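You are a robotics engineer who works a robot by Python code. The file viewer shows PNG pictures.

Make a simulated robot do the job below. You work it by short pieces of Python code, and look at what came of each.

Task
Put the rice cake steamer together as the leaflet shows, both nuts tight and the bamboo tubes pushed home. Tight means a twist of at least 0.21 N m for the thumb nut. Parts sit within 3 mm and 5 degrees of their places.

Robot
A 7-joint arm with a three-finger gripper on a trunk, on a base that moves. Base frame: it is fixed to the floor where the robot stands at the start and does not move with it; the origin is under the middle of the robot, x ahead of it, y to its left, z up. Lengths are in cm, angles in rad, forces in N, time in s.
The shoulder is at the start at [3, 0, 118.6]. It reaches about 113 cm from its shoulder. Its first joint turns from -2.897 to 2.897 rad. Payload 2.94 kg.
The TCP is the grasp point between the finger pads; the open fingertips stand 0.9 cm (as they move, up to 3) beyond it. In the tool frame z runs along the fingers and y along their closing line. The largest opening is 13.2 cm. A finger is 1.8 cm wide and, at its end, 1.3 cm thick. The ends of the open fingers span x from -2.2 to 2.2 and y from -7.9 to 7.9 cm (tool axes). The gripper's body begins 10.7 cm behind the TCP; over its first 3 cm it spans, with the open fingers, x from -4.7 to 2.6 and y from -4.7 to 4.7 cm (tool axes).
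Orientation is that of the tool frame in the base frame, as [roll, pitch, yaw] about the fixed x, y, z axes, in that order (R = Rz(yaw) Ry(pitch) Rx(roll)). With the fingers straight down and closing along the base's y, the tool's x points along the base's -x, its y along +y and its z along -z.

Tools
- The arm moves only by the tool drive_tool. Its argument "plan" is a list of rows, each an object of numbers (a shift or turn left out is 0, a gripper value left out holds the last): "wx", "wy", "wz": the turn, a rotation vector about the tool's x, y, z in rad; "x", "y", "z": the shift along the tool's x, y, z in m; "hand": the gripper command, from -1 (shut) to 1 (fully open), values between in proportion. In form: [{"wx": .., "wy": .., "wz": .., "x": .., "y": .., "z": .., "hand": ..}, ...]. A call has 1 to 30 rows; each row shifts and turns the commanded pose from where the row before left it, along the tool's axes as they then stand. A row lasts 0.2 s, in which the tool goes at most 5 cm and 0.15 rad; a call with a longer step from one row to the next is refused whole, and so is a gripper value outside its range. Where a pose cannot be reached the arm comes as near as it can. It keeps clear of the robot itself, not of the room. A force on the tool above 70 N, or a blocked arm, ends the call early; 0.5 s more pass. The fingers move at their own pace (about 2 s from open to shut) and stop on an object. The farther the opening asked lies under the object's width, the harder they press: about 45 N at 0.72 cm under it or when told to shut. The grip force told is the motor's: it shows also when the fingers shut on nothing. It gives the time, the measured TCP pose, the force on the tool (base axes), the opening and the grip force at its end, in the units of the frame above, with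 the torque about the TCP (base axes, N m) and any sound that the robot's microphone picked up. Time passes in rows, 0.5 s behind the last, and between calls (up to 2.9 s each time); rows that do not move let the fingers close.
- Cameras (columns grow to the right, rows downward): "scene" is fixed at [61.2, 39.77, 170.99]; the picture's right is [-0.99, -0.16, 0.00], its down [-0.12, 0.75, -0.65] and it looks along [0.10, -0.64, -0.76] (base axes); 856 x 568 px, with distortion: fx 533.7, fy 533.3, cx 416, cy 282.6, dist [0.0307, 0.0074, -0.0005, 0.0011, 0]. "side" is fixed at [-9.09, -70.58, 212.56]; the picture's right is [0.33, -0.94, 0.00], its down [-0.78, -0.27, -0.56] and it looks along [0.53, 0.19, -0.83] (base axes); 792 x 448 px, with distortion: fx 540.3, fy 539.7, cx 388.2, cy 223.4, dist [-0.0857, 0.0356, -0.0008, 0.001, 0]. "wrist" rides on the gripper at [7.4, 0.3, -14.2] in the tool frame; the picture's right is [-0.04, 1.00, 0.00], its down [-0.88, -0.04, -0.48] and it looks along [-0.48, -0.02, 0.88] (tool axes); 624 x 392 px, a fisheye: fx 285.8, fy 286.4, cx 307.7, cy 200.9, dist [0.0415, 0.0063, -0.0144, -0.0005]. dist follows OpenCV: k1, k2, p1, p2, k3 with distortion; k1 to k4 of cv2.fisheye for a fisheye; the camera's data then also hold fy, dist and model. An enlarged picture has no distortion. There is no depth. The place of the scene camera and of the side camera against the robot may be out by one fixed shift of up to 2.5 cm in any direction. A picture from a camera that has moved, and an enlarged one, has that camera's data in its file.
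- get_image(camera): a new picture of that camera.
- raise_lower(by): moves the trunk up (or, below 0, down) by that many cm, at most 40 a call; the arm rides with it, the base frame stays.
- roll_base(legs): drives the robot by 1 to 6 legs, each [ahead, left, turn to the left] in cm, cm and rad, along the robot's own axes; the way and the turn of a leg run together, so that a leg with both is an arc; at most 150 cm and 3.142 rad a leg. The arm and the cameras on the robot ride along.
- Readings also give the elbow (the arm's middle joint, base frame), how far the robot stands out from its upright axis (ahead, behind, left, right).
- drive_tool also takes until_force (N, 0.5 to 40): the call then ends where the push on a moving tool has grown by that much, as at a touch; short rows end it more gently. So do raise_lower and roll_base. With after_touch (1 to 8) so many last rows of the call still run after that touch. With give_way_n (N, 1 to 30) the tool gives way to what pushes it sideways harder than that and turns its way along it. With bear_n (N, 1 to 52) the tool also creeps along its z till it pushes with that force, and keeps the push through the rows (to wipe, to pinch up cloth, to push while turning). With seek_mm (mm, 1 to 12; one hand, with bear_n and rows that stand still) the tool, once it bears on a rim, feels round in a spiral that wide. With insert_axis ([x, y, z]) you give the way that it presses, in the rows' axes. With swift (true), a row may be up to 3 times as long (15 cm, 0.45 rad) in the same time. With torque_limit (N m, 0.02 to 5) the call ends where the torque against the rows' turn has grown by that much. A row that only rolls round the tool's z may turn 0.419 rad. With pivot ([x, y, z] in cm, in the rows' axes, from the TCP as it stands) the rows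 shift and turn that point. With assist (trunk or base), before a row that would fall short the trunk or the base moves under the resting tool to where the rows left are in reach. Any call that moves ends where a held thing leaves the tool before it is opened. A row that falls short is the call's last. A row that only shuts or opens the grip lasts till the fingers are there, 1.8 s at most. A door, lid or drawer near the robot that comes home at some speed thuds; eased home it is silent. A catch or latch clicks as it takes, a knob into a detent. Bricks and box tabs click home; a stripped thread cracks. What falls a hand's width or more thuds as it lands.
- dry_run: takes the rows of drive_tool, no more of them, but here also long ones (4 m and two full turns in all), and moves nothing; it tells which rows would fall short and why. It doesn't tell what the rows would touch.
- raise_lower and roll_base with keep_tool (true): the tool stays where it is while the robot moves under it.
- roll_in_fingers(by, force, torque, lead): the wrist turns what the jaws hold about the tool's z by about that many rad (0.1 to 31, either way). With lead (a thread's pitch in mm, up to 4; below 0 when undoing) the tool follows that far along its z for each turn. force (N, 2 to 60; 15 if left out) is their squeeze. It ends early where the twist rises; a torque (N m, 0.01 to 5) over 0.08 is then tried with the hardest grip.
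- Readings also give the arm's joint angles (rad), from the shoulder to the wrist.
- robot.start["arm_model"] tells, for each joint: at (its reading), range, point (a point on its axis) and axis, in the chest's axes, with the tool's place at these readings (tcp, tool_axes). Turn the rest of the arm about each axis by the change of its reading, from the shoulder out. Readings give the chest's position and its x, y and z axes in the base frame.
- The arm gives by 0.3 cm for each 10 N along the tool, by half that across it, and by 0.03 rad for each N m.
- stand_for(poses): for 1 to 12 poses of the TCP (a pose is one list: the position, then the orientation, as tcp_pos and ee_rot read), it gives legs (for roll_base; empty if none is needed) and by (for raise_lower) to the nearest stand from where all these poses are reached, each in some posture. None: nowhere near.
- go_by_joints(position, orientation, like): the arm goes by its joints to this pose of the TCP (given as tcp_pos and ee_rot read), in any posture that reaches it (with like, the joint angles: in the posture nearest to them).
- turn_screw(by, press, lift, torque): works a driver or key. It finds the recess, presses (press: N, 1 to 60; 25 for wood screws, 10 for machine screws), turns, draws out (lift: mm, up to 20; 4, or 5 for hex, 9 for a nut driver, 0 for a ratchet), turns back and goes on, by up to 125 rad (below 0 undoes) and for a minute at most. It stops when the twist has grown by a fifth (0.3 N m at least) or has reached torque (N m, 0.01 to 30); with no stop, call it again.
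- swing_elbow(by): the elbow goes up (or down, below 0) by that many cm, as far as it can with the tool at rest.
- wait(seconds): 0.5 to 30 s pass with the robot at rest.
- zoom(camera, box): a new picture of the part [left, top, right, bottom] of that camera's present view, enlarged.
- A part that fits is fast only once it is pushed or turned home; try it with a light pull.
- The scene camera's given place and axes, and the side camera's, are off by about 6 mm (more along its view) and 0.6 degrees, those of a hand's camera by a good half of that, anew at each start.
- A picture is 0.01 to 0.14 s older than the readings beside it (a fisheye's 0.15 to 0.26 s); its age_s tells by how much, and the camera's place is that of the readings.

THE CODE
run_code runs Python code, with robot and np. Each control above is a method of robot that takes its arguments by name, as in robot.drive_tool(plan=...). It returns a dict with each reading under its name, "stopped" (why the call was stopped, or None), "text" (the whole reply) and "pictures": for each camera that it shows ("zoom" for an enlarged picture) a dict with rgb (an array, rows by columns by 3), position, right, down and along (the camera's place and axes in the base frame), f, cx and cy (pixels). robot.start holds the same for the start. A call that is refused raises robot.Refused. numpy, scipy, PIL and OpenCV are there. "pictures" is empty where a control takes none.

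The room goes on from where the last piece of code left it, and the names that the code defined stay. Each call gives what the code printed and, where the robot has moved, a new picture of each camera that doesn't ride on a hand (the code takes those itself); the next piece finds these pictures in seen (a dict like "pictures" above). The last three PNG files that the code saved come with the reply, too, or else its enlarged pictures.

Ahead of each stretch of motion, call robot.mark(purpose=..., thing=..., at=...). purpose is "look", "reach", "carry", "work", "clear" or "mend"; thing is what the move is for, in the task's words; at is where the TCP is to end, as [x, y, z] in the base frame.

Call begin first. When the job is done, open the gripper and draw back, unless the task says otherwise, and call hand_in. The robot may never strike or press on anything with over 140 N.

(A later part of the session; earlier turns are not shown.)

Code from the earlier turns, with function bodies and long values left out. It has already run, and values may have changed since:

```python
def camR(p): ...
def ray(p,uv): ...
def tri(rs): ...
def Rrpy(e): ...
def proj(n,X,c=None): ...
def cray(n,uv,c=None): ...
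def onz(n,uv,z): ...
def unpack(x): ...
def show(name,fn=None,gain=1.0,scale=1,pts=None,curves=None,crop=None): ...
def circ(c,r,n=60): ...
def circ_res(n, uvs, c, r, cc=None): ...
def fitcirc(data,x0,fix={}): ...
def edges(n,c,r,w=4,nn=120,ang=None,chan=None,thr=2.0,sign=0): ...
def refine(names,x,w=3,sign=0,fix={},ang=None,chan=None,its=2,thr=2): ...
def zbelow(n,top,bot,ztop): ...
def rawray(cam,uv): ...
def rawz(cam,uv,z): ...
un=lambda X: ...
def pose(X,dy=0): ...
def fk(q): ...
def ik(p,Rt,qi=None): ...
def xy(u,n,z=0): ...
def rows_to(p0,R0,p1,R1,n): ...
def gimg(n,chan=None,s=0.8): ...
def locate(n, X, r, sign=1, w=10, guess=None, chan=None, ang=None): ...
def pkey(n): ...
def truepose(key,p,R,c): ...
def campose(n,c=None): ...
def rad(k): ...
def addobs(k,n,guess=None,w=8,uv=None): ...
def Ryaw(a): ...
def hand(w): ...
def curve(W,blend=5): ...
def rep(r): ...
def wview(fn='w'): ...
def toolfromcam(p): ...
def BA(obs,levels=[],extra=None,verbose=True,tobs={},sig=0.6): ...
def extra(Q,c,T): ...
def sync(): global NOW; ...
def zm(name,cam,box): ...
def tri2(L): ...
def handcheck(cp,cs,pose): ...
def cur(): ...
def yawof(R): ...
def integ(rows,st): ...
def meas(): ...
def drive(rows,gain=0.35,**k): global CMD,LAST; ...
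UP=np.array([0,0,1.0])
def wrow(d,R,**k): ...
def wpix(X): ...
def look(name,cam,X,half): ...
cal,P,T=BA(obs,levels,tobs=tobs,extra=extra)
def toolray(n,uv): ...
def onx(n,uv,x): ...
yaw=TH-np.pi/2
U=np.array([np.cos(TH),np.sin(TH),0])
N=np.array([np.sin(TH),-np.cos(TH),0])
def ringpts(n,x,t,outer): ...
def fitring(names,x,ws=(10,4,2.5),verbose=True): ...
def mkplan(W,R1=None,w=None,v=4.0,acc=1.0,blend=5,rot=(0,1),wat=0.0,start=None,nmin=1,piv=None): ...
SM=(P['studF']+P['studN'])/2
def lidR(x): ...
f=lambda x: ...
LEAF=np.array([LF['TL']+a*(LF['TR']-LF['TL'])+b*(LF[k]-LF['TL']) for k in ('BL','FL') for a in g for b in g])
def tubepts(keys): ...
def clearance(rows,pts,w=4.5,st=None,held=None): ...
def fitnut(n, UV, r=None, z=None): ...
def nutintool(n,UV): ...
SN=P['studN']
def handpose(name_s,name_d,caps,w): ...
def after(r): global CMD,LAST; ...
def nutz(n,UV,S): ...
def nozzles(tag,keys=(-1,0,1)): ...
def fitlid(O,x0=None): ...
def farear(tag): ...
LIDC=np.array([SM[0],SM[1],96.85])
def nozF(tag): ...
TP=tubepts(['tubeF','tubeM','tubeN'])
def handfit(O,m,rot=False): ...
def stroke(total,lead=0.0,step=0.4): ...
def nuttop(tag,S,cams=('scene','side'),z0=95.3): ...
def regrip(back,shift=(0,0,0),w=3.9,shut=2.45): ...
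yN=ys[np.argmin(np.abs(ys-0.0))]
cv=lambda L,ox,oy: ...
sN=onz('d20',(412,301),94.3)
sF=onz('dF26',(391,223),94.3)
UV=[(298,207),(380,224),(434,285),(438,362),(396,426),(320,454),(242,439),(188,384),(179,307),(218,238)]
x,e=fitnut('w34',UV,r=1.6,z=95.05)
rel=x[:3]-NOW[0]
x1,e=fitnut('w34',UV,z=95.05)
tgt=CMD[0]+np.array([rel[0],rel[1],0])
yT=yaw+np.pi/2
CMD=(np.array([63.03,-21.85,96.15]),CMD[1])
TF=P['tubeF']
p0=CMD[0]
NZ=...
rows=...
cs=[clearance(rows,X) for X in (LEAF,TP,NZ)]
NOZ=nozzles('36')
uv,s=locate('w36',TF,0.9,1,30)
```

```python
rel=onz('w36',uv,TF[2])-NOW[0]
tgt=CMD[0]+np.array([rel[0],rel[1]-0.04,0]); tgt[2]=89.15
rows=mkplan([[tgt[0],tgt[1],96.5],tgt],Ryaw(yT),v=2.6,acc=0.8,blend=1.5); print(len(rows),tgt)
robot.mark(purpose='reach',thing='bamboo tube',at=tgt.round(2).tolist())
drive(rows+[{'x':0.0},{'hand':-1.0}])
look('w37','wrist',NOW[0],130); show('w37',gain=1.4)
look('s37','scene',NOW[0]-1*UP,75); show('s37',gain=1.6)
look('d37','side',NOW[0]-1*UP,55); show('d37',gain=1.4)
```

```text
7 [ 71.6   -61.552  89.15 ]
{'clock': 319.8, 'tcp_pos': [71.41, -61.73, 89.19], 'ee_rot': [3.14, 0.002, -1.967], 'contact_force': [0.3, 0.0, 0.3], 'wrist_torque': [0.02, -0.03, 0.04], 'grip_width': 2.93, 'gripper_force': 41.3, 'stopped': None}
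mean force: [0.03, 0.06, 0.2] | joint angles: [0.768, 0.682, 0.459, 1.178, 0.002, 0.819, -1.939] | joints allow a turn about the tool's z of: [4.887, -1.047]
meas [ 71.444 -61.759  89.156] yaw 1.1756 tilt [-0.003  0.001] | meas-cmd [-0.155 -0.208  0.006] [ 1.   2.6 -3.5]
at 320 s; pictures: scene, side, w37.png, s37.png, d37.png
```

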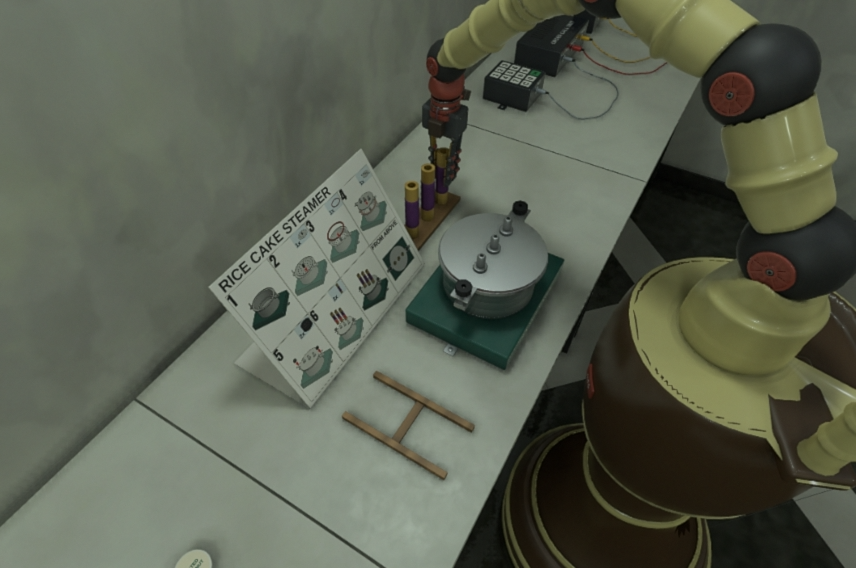

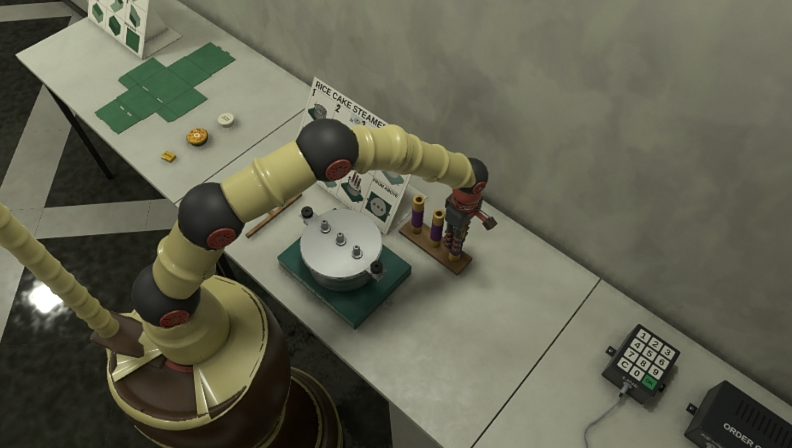

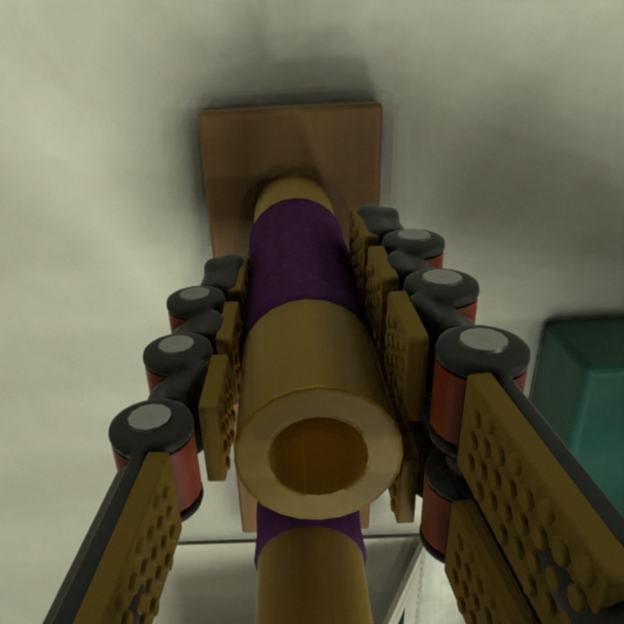

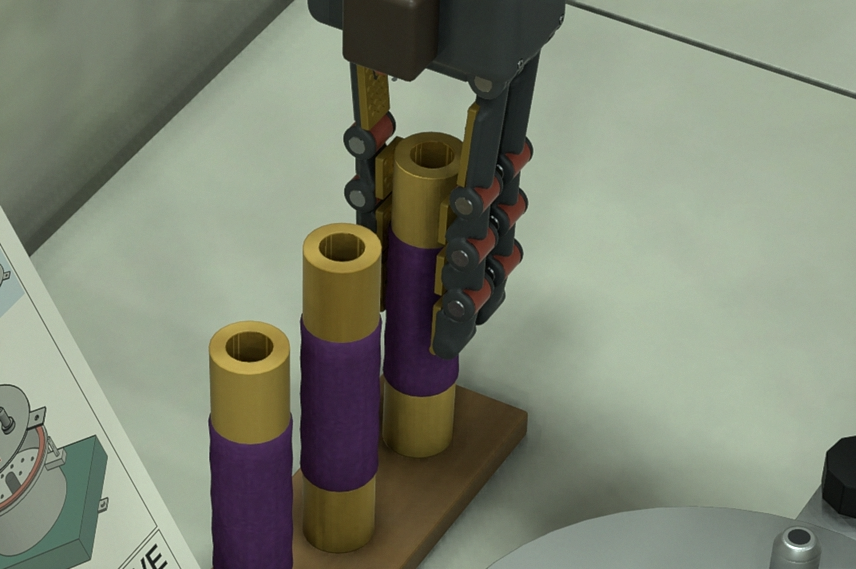

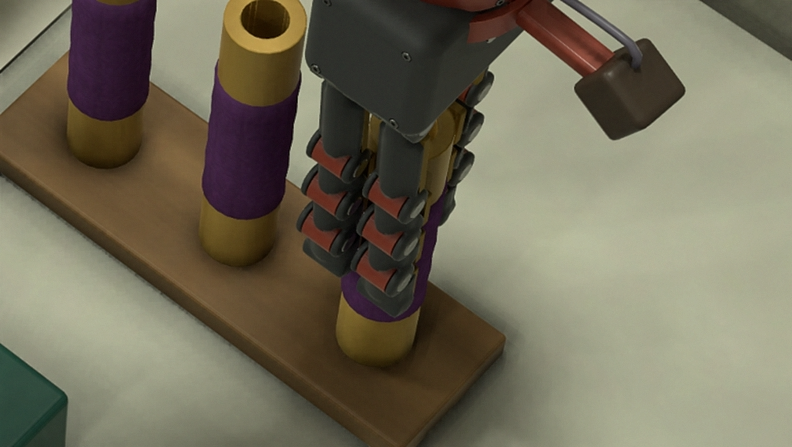

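```python
def carry_tube(j,key,others,placed):
    p0=CMD[0]; X=NOZ[j]; pv=np.array([0,0,9.5]); c0=p0+CMD[1]@pv
    rows=mkplan([[c0[0],c0[1],99.6],[X[0],X[1],99.6],[X[0],X[1],97.7]],Ryaw(yT),v=4.0,acc=0.8,blend=[6,1.8],piv=pv)
    print(len(rows),[un(p).round(1).tolist() for p in mkplan.last])
    held=((-1.6,-1.6,-6),(1.6,1.6,9.6))
    cs=[clearance(rows,LEAF,w=3,held=held)]
    if others: cs.append(clearance(rows,tubepts(others),w=3,held=held))
    if placed: cs.append(clearance(rows,np.array([NOZ[i]+[1.6*np.cos(a),1.6*np.sin(a),12.2-h] for i in placed for a in np.arange(0,6.28,.6) for h in range(15)]),w=3,held=held))
    print(cs); assert min(c[0] for c in cs)>1.2
    robot.mark(purpose='carry',thing='bamboo tube',at=[float(X[0]),float(X[1]),103.5])
    drive(rows)
def tubeviews(tag,j):
    X=NOZ[j]; m=meas(); B=m[0]+m[1]@[0,0,9.5]
    look('s'+tag,'scene',X+1.5*UP,36); show('s'+tag,gain=1.7,curves=[circ(B,1.53,24)],pts=[X])
    look('d'+tag,'side',X+1.5*UP,33); show('d'+tag,gain=1.4,curves=[circ(B,1.53,24)],pts=[X])
    look('w'+tag,'wrist',X+3*UP,60); show('w'+tag,gain=1.4,curves=[circ(B,1.53,24)],pts=[X])
carry_tube(-1,'tubeF',['tubeM','tubeN'],[])
tubeviews('38',-1)
```

```text
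17 [[-29.6, 89.7, 89.6], [-29.6, 89.7, 90.8], [-29.6, 89.7, 92.8], [-29.6, 89.7, 95.5], [-29.6, 89.7, 99.0], [-29.6, 89.7, 102.8], [-29.2, 89.1, 106.5], [-27.7, 86.6, 108.8], [-25.6, 83.5, 109.1], [-23.5, 80.3, 109.1], [-21.5, 77.1, 109.1], [-19.4, 73.9, 109.1], [-17.5, 71.0, 109.1], [-16.0, 68.7, 109.1], [-14.9, 67.1, 108.7], [-14.7, 66.7, 107.7], [-14.6, 66.7, 107.2]]
[(15.0, 2, 1), (1.8, 0, 1)]
{'clock': 323.7, 'tcp_pos': [55.95, -38.94, 107.19], 'ee_rot': [3.14, 0.0, -1.967], 'contact_force': [-0.2, -0.2, 0.1], 'wrist_torque': [-0.01, 0.03, -0.02], 'grip_width': 2.93, 'gripper_force': 45.2, 'stopped': None}
joint angles: [0.637, -0.129, 0.552, 1.902, 0.002, 0.815, -1.808] | joints allow a turn about the tool's z of: [4.712, -1.047]
meas [ 55.912 -39.023 107.172] yaw 1.1752 tilt [-0.002  0.001] | meas-cmd [-0.107 -0.034 -0.028] [ 0.6  2.2 -3.9]
at 324 s; pictures: scene, side, s38.png, d38.png, w38.png
```

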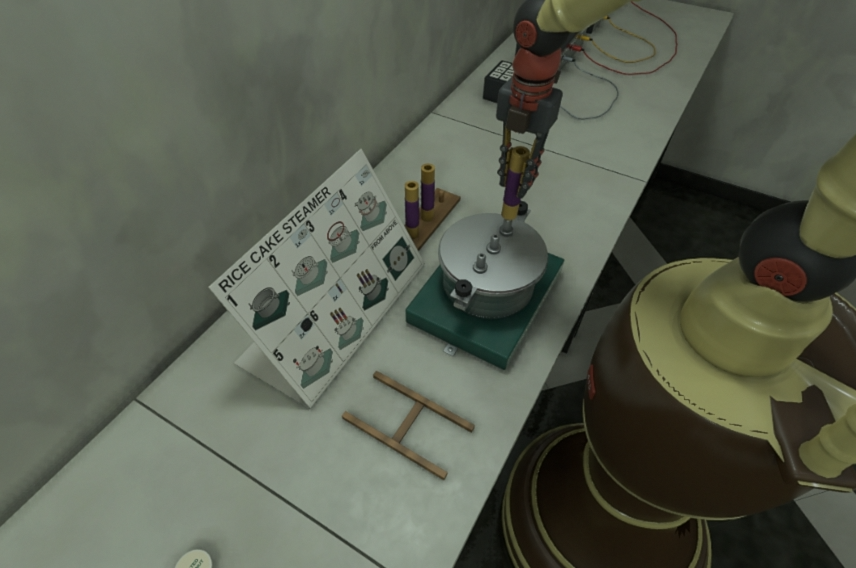

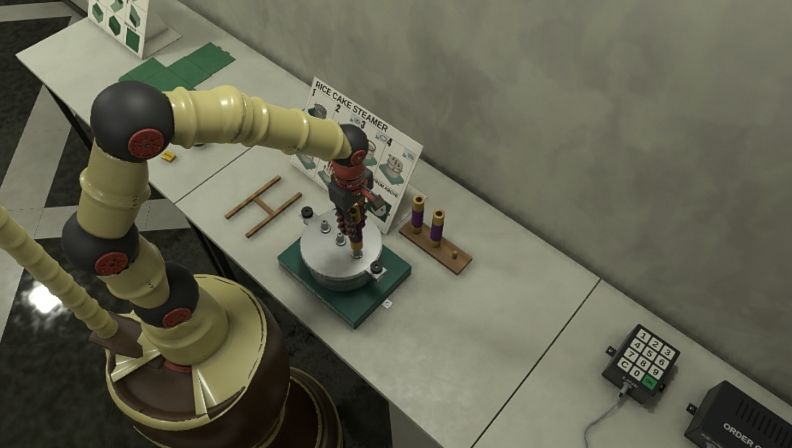

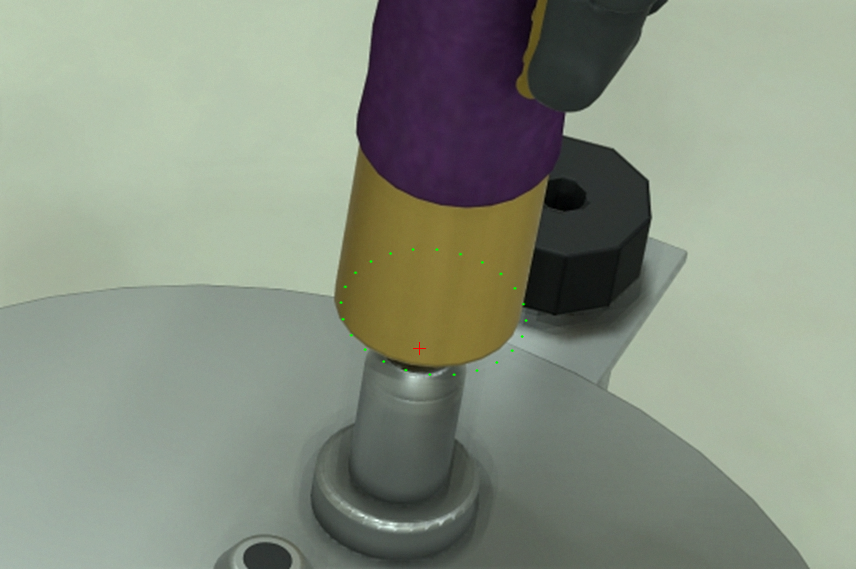

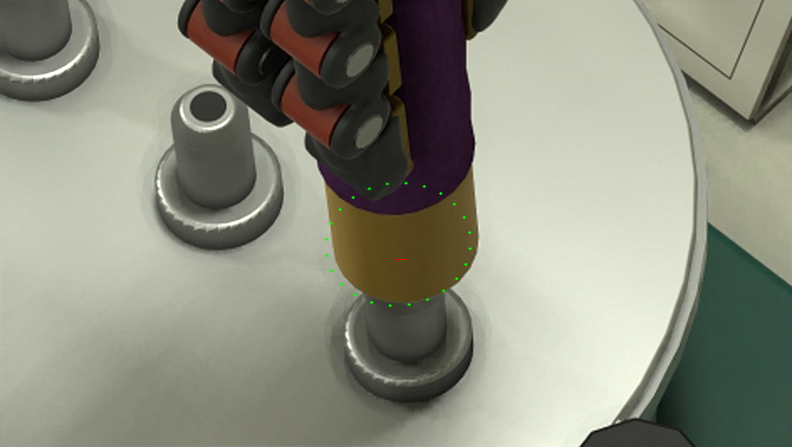

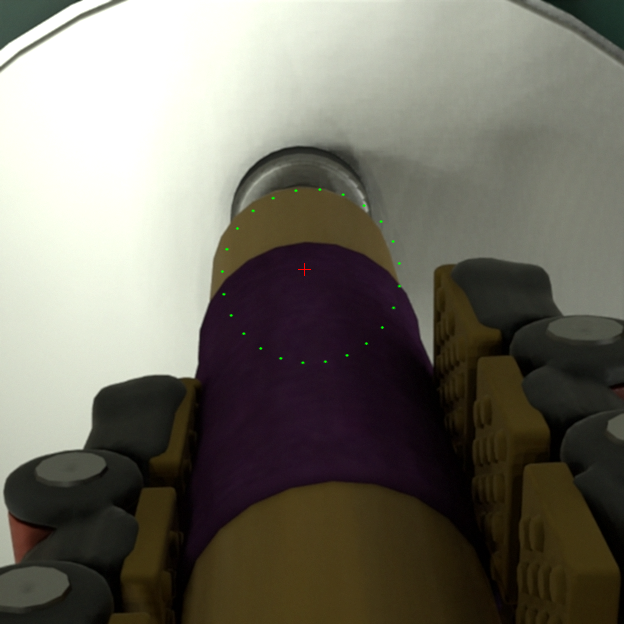

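```python
def tubebottom(tag,j,B=None):
    m=meas(); x=np.r_[m[0]+m[1]@[0,0,9.5] if B is None else B,1.53]
    for w in (14,5,3):
        data=[]
        for n in ('s'+tag,'d'+tag):
            o,_=campose(n); az=np.degrees(np.arctan2(o[1]-x[1],o[0]-x[0]))
            data.append((n,edges(n,x[:3],x[3],w=w,sign=-1,chan=[1,0,-1],ang=az+np.arange(-84,85,4),thr=2)))
        x,e=fitcirc(data,x)
    print('tube bottom',x,'rms',round(e,2),[len(d[1]) for d in data],'minus nozzle',x[:3]-NOZ[j]); return x[:3]
B=tubebottom('38',-1)
look('s38t','scene',B+15*UP,36); uv,s=locate('s38t',B+15*UP,0.9,1,20); print('top',onz('s38t',uv,B[2]+15.03)-B,s)
print('collar top',zbelow('s_rimF',(759,37),(737,120),P['nozN'][2])[1]-P['nozN'][2])
print('nozzle dia',np.linalg.norm(onz('s38',(356,425),95.2)-onz('s38',(458,436),95.2)))
```

```text
tube bottom [ 55.992 -39.151  97.746   1.535] rms 0.35 [43, 43] minus nozzle [-0.027 -0.162  0.898]
top [-0.137  0.146 15.03 ] 2.453096692780393
collar top -2.88781673043772
nozzle dia 1.7164655666175785
at 324 s; pictures: 408_zoom.png
```

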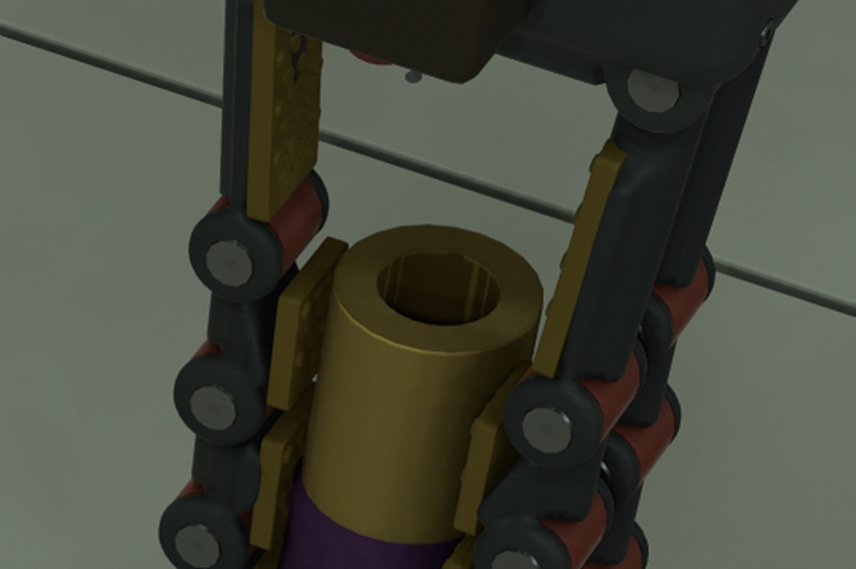

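```python
def push_tube(j,B,force=25,extra=1.0):
    R=CMD[1]; d=NOZ[j]-B; depth=B[2]-(NOZ[j][2]-2.87)
    rows=[wrow([0.85*d[0],0.85*d[1],-0.3],R)]+[wrow([0,0,-0.4],R)]*int((depth-1.0)/0.4)
    left=depth+extra-0.3-0.4*(len(rows)-1); rows+=[wrow([0,0,-0.2],R)]*int(np.ceil(left/0.2))
    robot.mark(purpose='work',thing='bamboo tube',at=[float(NOZ[j][0]),float(NOZ[j][1]),float(CMD[0][2]-depth)])
    z0=meas()[0][2]; drive(rows,until_force=force); print('went down',z0-meas()[0][2],'of',depth)
push_tube(-1,B)
tubeviews('39',-1); B=tubebottom('39',-1)
```

```text
{'clock': 328.0, 'tcp_pos': [56.07, -38.91, 103.37], 'ee_rot': [-3.136, -0.001, -1.964], 'contact_force': [-2.5, 1.8, 2.1], 'wrist_torque': [-0.01, -0.12, 0.0], 'grip_width': 2.93, 'gripper_force': 44.7, 'stopped': "stopped in row 18: the force on the tool changed by as much as was asked; the commanded pose now lies on the row's line, as far along as the tool got"}
joint angles: [0.634, -0.094, 0.597, 1.909, 0.002, 0.723, -1.806] | joints allow a turn about the tool's z of: [4.712, -1.047] | heard: snap
meas [ 56.034 -38.925 103.362] yaw 1.1768 tilt [ 0.003 -0.003] | meas-cmd [ 0.029 -0.062  1.071] [-3.4 -4.  -0.9]
went down 3.8107540627075593 of 3.768443768170073
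tube bottom [ 56.018 -38.994  94.059   1.538] rms 0.36 [43, 43] minus nozzle [-0.001 -0.005 -2.788]
at 328 s; pictures: scene, side, s39.png, d39.png, w39.png
```

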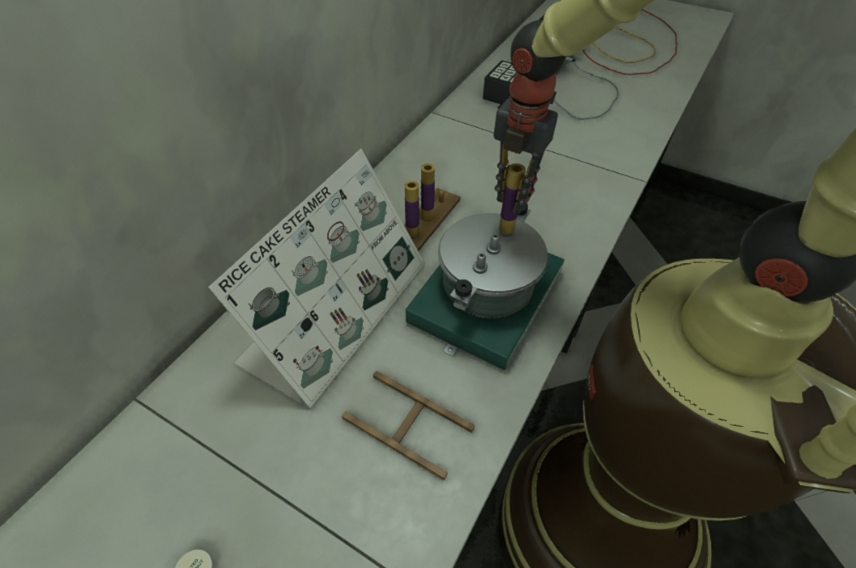

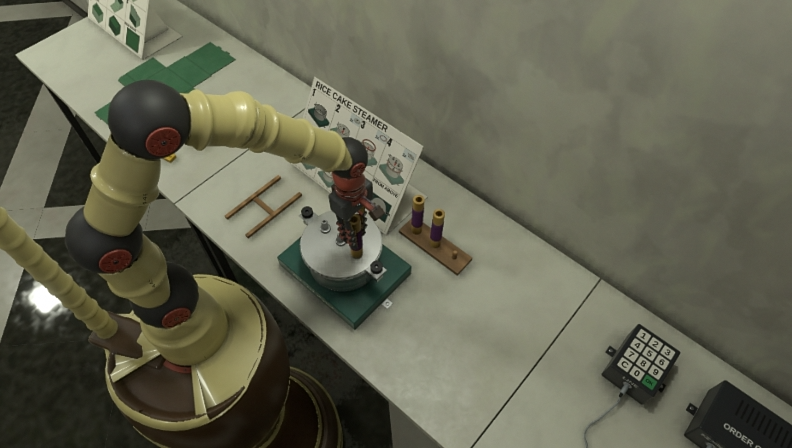

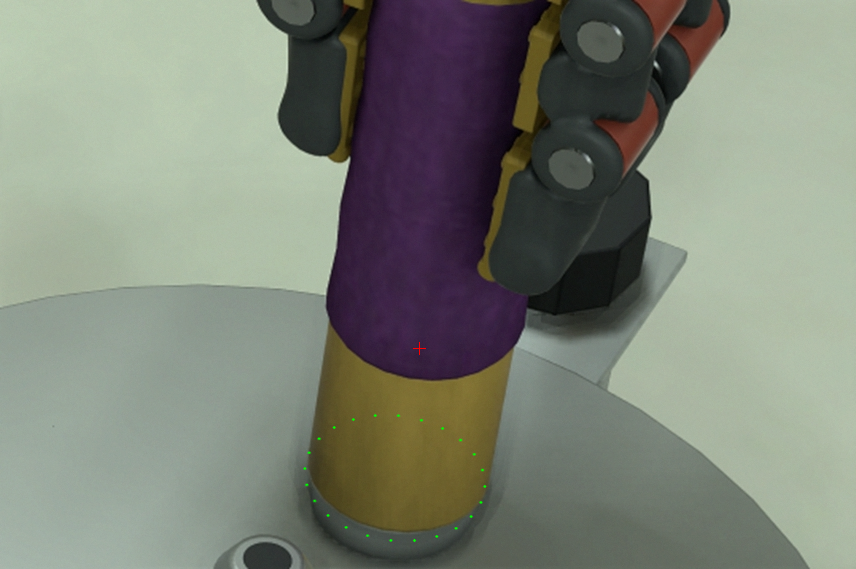

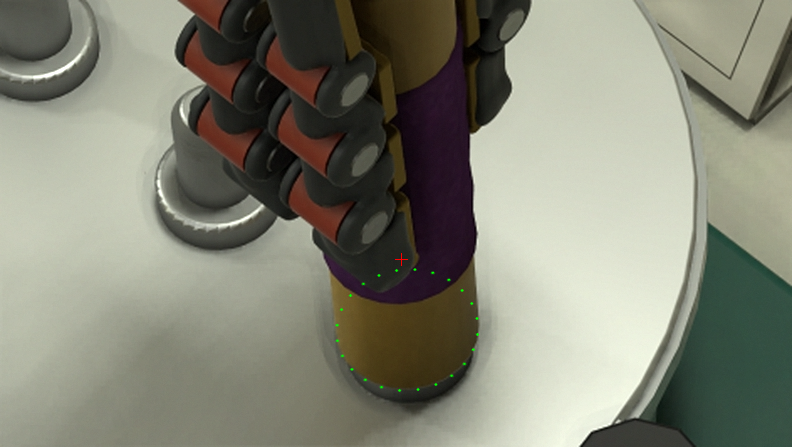

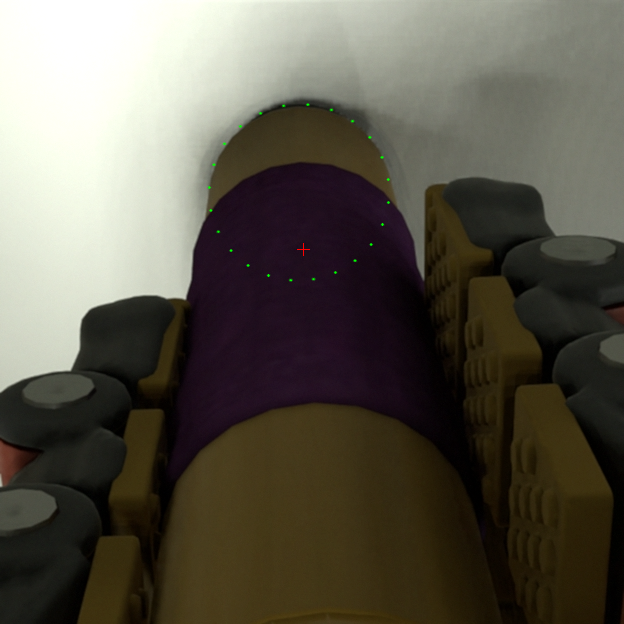

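```python
robot.mark(purpose='work',thing='bamboo tube',at=[56.03,-38.95,103.5])
drive([wrow([0,0,0.09],CMD[1])]*2+[{'x':0.0}]*3)
look('s40','scene',NOZ[-1]+1.5*UP,36); look('d40','side',NOZ[-1]+1.5*UP,33); B2=tubebottom('40',-1,B); show('s40',gain=1.6)
```

```text
{'clock': 329.1, 'tcp_pos': [56.06, -38.9, 103.37], 'ee_rot': [-3.136, -0.002, -1.964], 'contact_force': [0.7, -4.4, -4.2], 'wrist_torque': [-0.09, -0.14, 0.03], 'grip_width': 2.93, 'gripper_force': 44.9, 'stopped': None}
mean force: [0.56, -1.92, -4.31] | joint angles: [0.632, -0.099, 0.597, 1.915, 0.0, 0.719, -1.803] | joints allow a turn about the tool's z of: [4.712, -1.047]
meas [ 56.028 -38.918 103.363] yaw 1.1767 tilt [ 0.003 -0.004] | meas-cmd [-0.006  0.007 -0.178] [-1.  -0.1 -0. ]
tube bottom [ 56.019 -38.993  94.058   1.538] rms 0.35 [43, 43] minus nozzle [ 0.    -0.004 -2.789]
at 329 s; pictures: scene, side, s40.png
```

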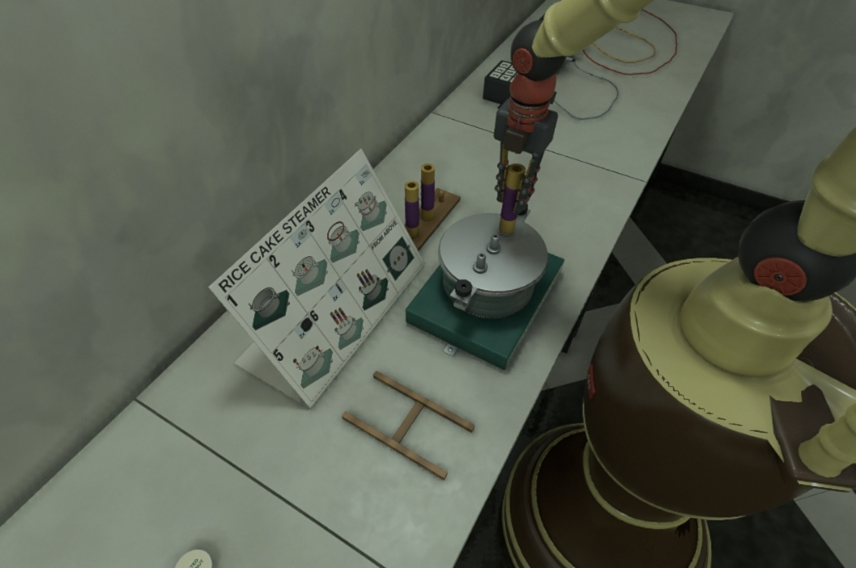

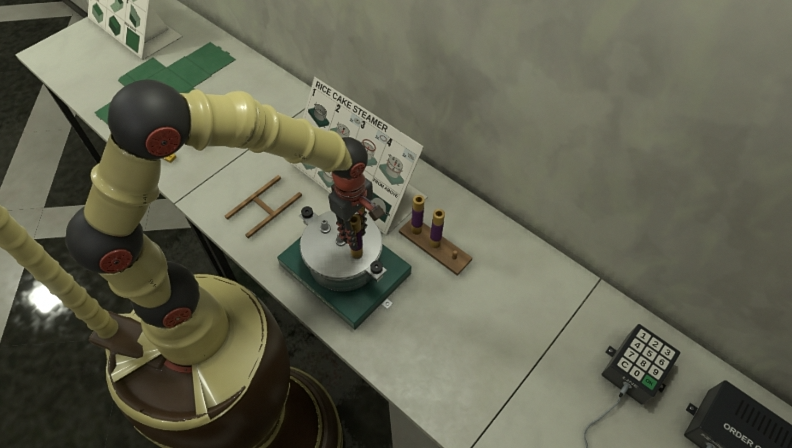

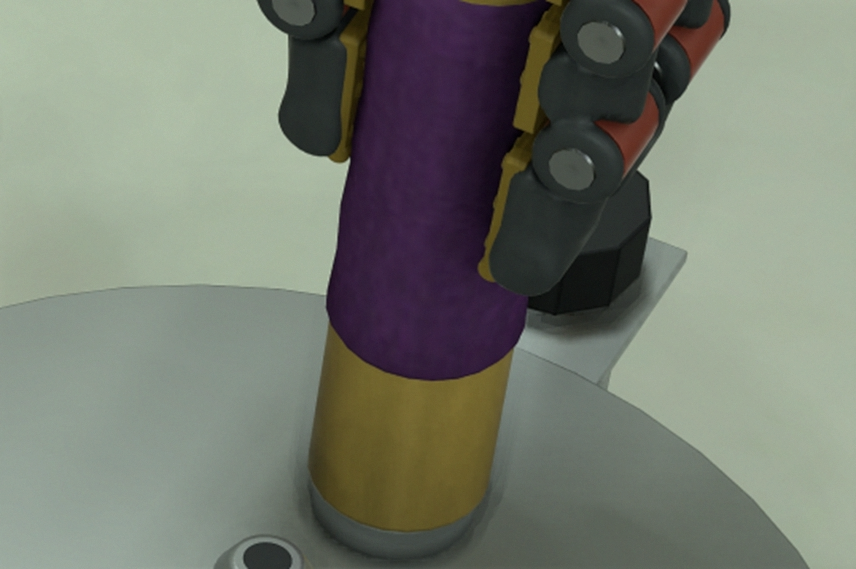

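```python
def placedpts(placed): return np.array([NOZ[i]+[1.6*np.cos(a),1.6*np.sin(a),12.25-h] for i in placed for a in np.arange(0,6.28,.6) for h in range(15)])
def fetch_tube(key,others,placed):
    X=P[key]
    look('chk','scene',X,36); uv,s=locate('chk',X,0.9,1,15); d=onz('chk',uv,X[2])-X; print('tube check',d,s); assert np.linalg.norm(d)<0.2 and s>2.5
    robot.mark(purpose='clear',thing='bamboo tube',at=[float(CMD[0][0]),float(CMD[0][1]),113.0])
    drive([{'hand':hand(4.7)}])
    p0=CMD[0]; tgt=np.array([X[0],X[1]+0.03,89.15])
    rows=mkplan([[p0[0],p0[1],115.0],[tgt[0],tgt[1],108.5],tgt],Ryaw(yT),v=4.2,acc=0.9,blend=[3,9])
    print(len(rows),[un(p).round(1).tolist() for p in mkplan.last])
    cs=[clearance(rows,LEAF,w=4.7)]+([clearance(rows,tubepts(others),w=4.7)] if others else [])
    # over the tubes already placed: the fingertips must be above them before the hand moves sideways
    for p in mkplan.last:
        for i in placed:
            r=np.linalg.norm((p-NOZ[i])[:2])
            if i==placed[-1] and 0.4<r<7.5: assert p[2]-2.6>NOZ[i][2]+12.25+0.8,(p,i)
    print(cs); assert min(c[0] for c in cs)>1.2
    robot.mark(purpose='reach',thing='bamboo tube',at=tgt.round(2).tolist())
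    drive(rows)
    look('wt','wrist',X,110); uv,s=locate('wt',X,0.9,1,25); rel=onz('wt',uv,X[2])-NOW[0]; print('tube from TCP',rel,s); show('wt',gain=1.4,pts=[NOW[0]+rel])
    return rel
rel=fetch_tube('tubeM',['tubeN'],[-1])
```

```text
tube check [-0.002  0.001  0.   ] 3.956565491313698
{'clock': 330.5, 'tcp_pos': [56.06, -38.9, 103.41], 'ee_rot': [-3.136, -0.002, -1.964], 'contact_force': [0.0, -0.6, 0.4], 'wrist_torque': [0.03, 0.0, 0.02], 'grip_width': 4.67, 'gripper_force': 0.1, 'stopped': None}
mean force: [0.21, -0.23, -0.73] | joint angles: [0.634, -0.096, 0.597, 1.913, 0.002, 0.723, -1.805] | joints allow a turn about the tool's z of: [4.712, -1.047]
meas [ 56.027 -38.917 103.405] yaw 1.1767 tilt [ 0.003 -0.004] | meas-cmd [-0.005  0.006 -0.074] [-0.2  0.4 -0. ]
17 [[-14.6, 66.6, 104.0], [-14.6, 66.6, 105.4], [-14.6, 66.6, 107.7], [-14.6, 66.6, 110.9], [-15.1, 68.0, 114.4], [-16.4, 71.8, 113.5], [-17.8, 75.6, 112.5], [-19.1, 79.4, 111.4], [-20.4, 83.2, 110.2], [-21.6, 86.5, 108.1], [-22.4, 88.8, 104.8], [-22.7, 89.7, 100.7], [-22.8, 89.7, 96.6], [-22.8, 89.7, 93.4], [-22.8, 89.7, 91.1], [-22.8, 89.7, 89.7], [-22.8, 89.7, 89.2]]
[(8.1, 16, 1), (1.6, 16, 1)]
{'clock': 334.4, 'tcp_pos': [74.12, -55.07, 89.43], 'ee_rot': [3.14, 0.003, -1.965], 'contact_force': [-0.3, -0.3, 1.1], 'wrist_torque': [0.03, -0.01, 0.02], 'grip_width': 4.67, 'gripper_force': 0.1, 'stopped': None}
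joint angles: [0.67, 0.62, 0.494, 1.244, 0.005, 0.78, -1.843] | joints allow a turn about the tool's z of: [4.712, -1.047]
meas [ 74.091 -55.148  89.43 ] yaw 1.1769 tilt [-0.002  0.004] | meas-cmd [-0.17   0.151  0.28 ] [ 3.9  1.8 -2.2]
tube from TCP [ 0.097 -0.044  5.281] 2.1511558279476977
at 334 s; pictures: scene, side, wt.png
```

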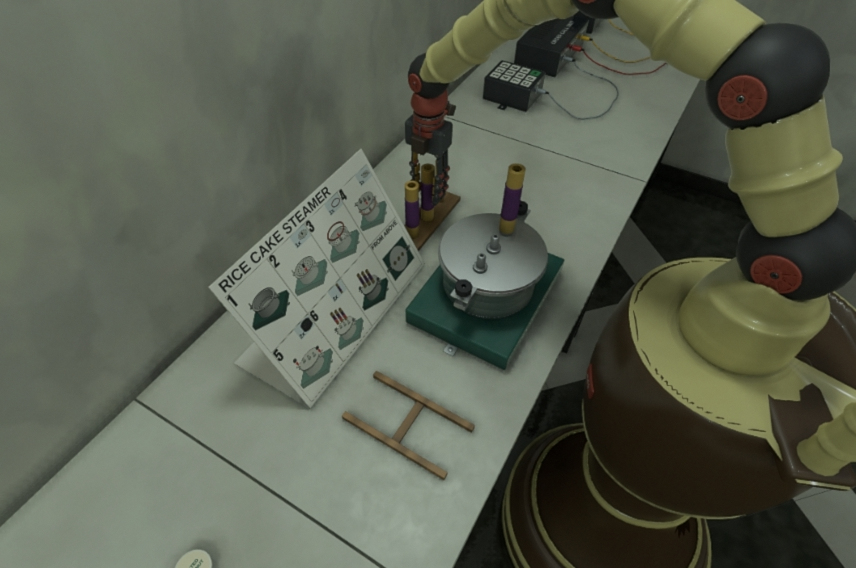

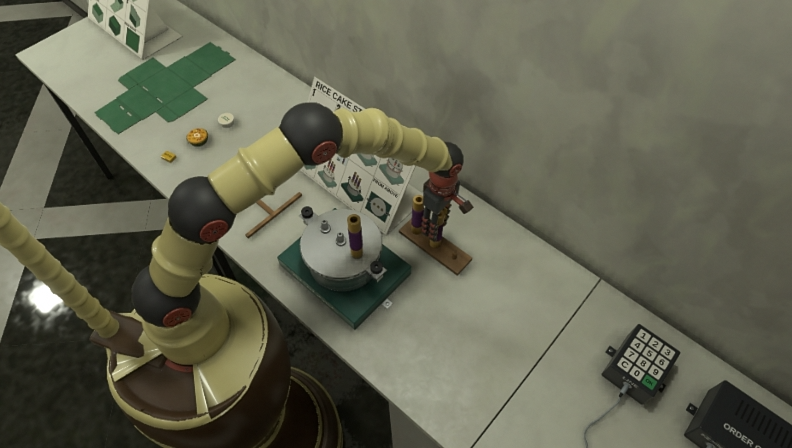

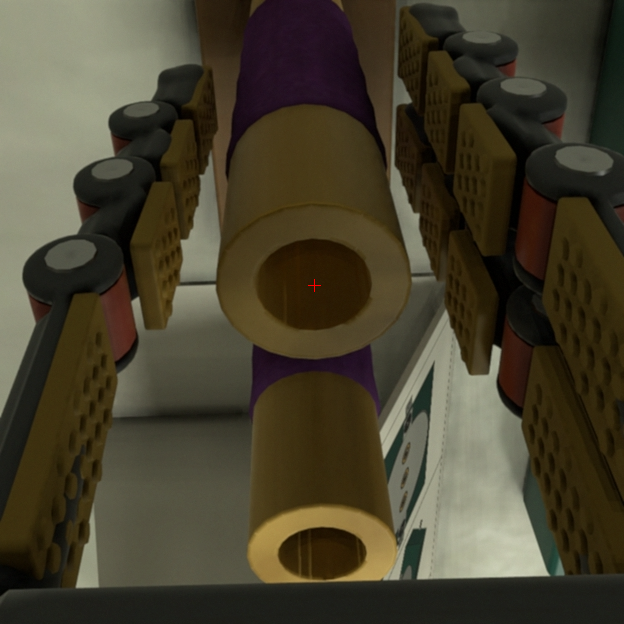

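```python
def carry_tube(j,key,others,placed):
    robot.mark(purpose='reach',thing='bamboo tube',at=CMD[0].round(2).tolist())
    drive([{'hand':-1.0}])
    m=meas(); zb=m[0][2]-(P[key][2]-15.0); print('tube end below TCP',zb)
    p0=CMD[0]; X=NOZ[j]; pv=np.array([0,0,zb]); c0=p0+CMD[1]@pv; W=X+9*N+0.3*U
    rows=mkplan([[c0[0],c0[1],99.6],[W[0],W[1],99.6],[X[0],X[1],99.4],[X[0],X[1],97.7]],Ryaw(yT),v=4.0,acc=0.8,blend=[6,4,1.6],piv=pv)
    print(len(rows),[un(p).round(1).tolist() for p in mkplan.last])
    held=((-1.6,-1.6,-6),(1.6,1.6,9.6))
    cs=[clearance(rows,LEAF,w=3,held=held)]
    if others: cs.append(clearance(rows,tubepts(others),w=3,held=held))
    if placed: cs.append(clearance(rows,placedpts(placed),w=3,held=held))
    print(cs); assert min(c[0] for c in cs)>1.2
    robot.mark(purpose='carry',thing='bamboo tube',at=[float(X[0]),float(X[1]),103.5])
    drive(rows); return zb
zb=carry_tube(0,'tubeM',['tubeN'],[-1])
tubeviews('41',0); m=meas(); B=tubebottom('41',0,m[0]+m[1]@[0,0,zb])
```

```text
{'clock': 335.5, 'tcp_pos': [74.33, -55.17, 89.39], 'ee_rot': [3.137, 0.003, -1.965], 'contact_force': [-0.3, 0.0, 0.8], 'wrist_torque': [0.0, -0.02, -0.01], 'grip_width': 2.92, 'gripper_force': 34.7, 'stopped': None}
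mean force: [-0.02, -0.01, 0.11] | joint angles: [0.67, 0.627, 0.49, 1.239, 0.003, 0.787, -1.843] | joints allow a turn about the tool's z of: [4.712, -1.047]
meas [ 74.257 -55.25   89.344] yaw 1.1763 tilt [-0.004  0.005] | meas-cmd [ 0.055 -0.004  0.096] [ 3.5  3.5 -2. ]
tube end below TCP 9.633788507611953
17 [[-22.7, 89.7, 89.7], [-22.7, 89.7, 91.0], [-22.7, 89.7, 93.0], [-22.7, 89.7, 95.8], [-22.7, 89.7, 99.4], [-22.7, 89.7, 103.2], [-22.1, 89.1, 106.9], [-19.9, 86.9, 109.0], [-17.1, 84.1, 109.2], [-14.4, 81.4, 109.2], [-11.6, 78.7, 109.2], [-9.4, 75.6, 109.2], [-8.7, 72.1, 109.2], [-8.8, 69.3, 109.1], [-8.8, 67.3, 108.8], [-8.9, 66.7, 107.8], [-8.9, 66.7, 107.3]]
[(8.0, 0, 1), (1.9, 0, 1), (1.9, 16, 0)]
{'clock': 339.9, 'tcp_pos': [57.98, -33.61, 107.08], 'ee_rot': [3.139, 0.005, -1.961], 'contact_force': [-0.2, 0.0, -0.8], 'wrist_torque': [-0.01, -0.01, 0.02], 'grip_width': 2.92, 'gripper_force': 45.2, 'stopped': None}
joint angles: [0.506, -0.154, 0.559, 1.925, 0.005, 0.812, -1.684] | joints allow a turn about the tool's z of: [4.538, -1.222]
meas [ 58.06  -33.668 107.164] yaw 1.1797 tilt [-0.001  0.004] | meas-cmd [-0.193 -0.025 -0.17 ] [3.8 1.2 0.7]
tube bottom [ 58.111 -33.885  97.665   1.534] rms 0.27 [43, 43] minus nozzle [-0.142 -0.241  0.813]
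at 340 s; pictures: scene, side, s41.png, d41.png, w41.png
```

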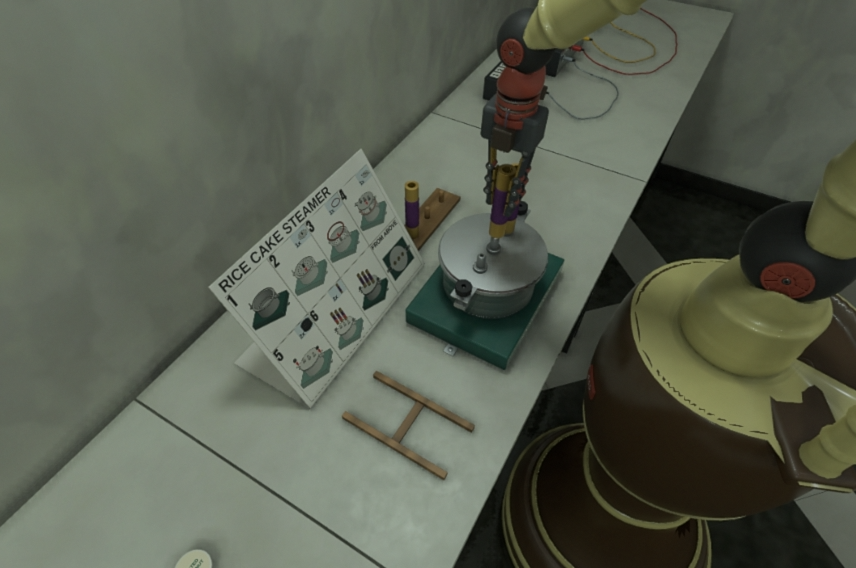

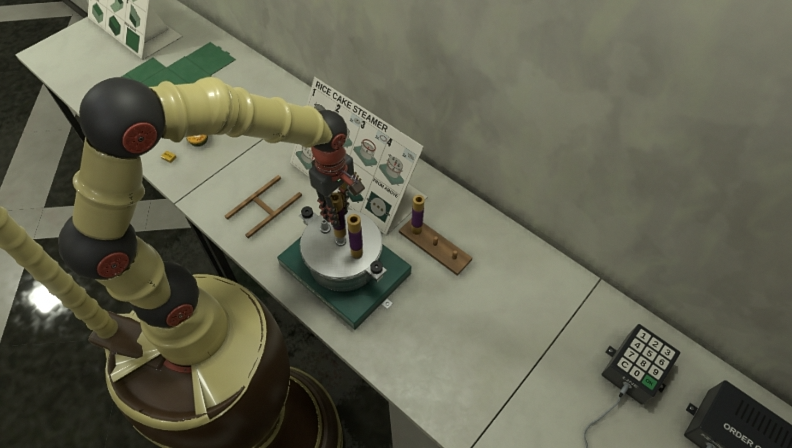

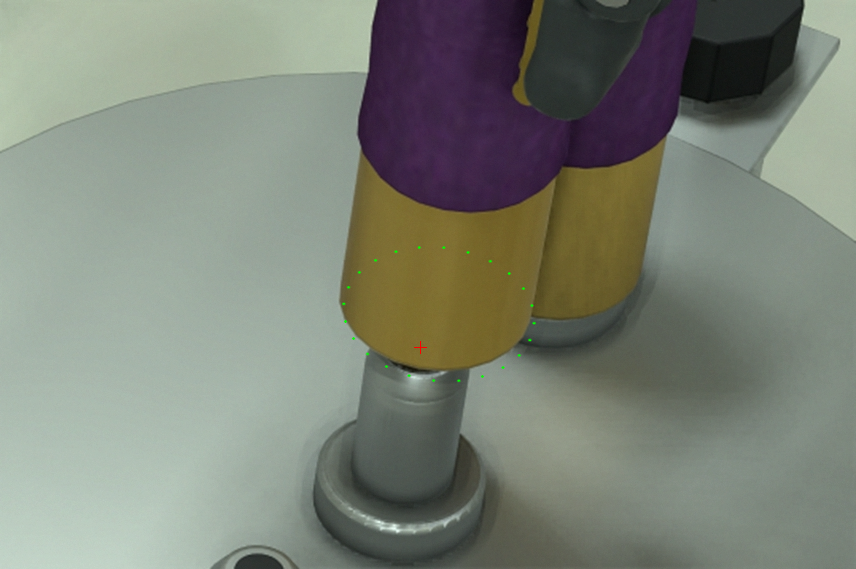

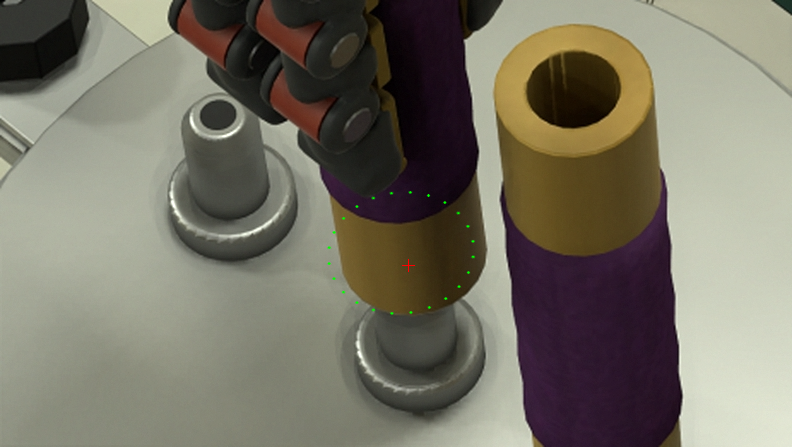

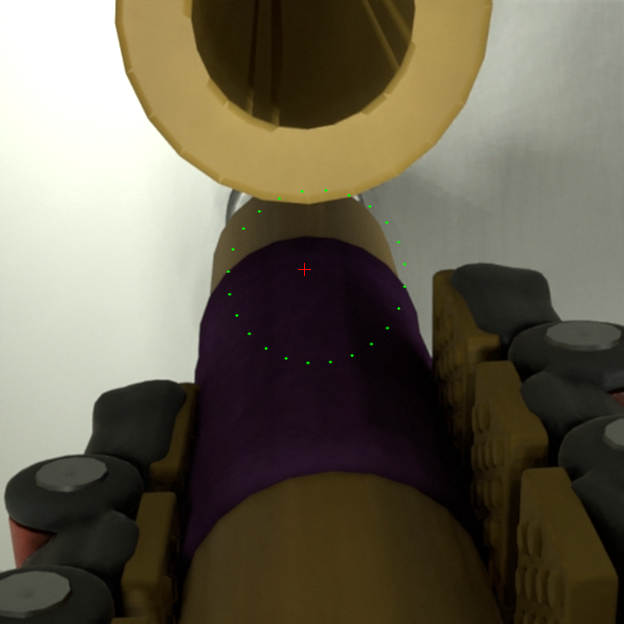

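```python
push_tube(0,B)
tubeviews('42',0); B=tubebottom('42',0,NOZ[0]-2.79*UP)
```

```text
{'clock': 343.5, 'tcp_pos': [58.38, -33.47, 103.63], 'ee_rot': [3.138, -0.001, -1.961], 'contact_force': [-4.7, 0.5, 22.9], 'wrist_torque': [0.01, 0.28, -0.01], 'grip_width': 2.92, 'gripper_force': 45.0, 'stopped': None}
joint angles: [0.496, -0.106, 0.602, 1.92, 0.0, 0.731, -1.669] | joints allow a turn about the tool's z of: [4.538, -1.222] | heard: snap
meas [ 58.324 -33.517 103.586] yaw 1.1799 tilt [-0.005  0.   ] | meas-cmd [ 0.018 -0.07   1.011] [-1.1  4.5  0.6]
went down 3.5781857020432426 of 3.6834334026653863
tube bottom [ 58.258 -33.649  94.058   1.536] rms 0.29 [43, 43] minus nozzle [ 0.005 -0.005 -2.793]
at 344 s; pictures: scene, side, s42.png, d42.png, w42.png
```

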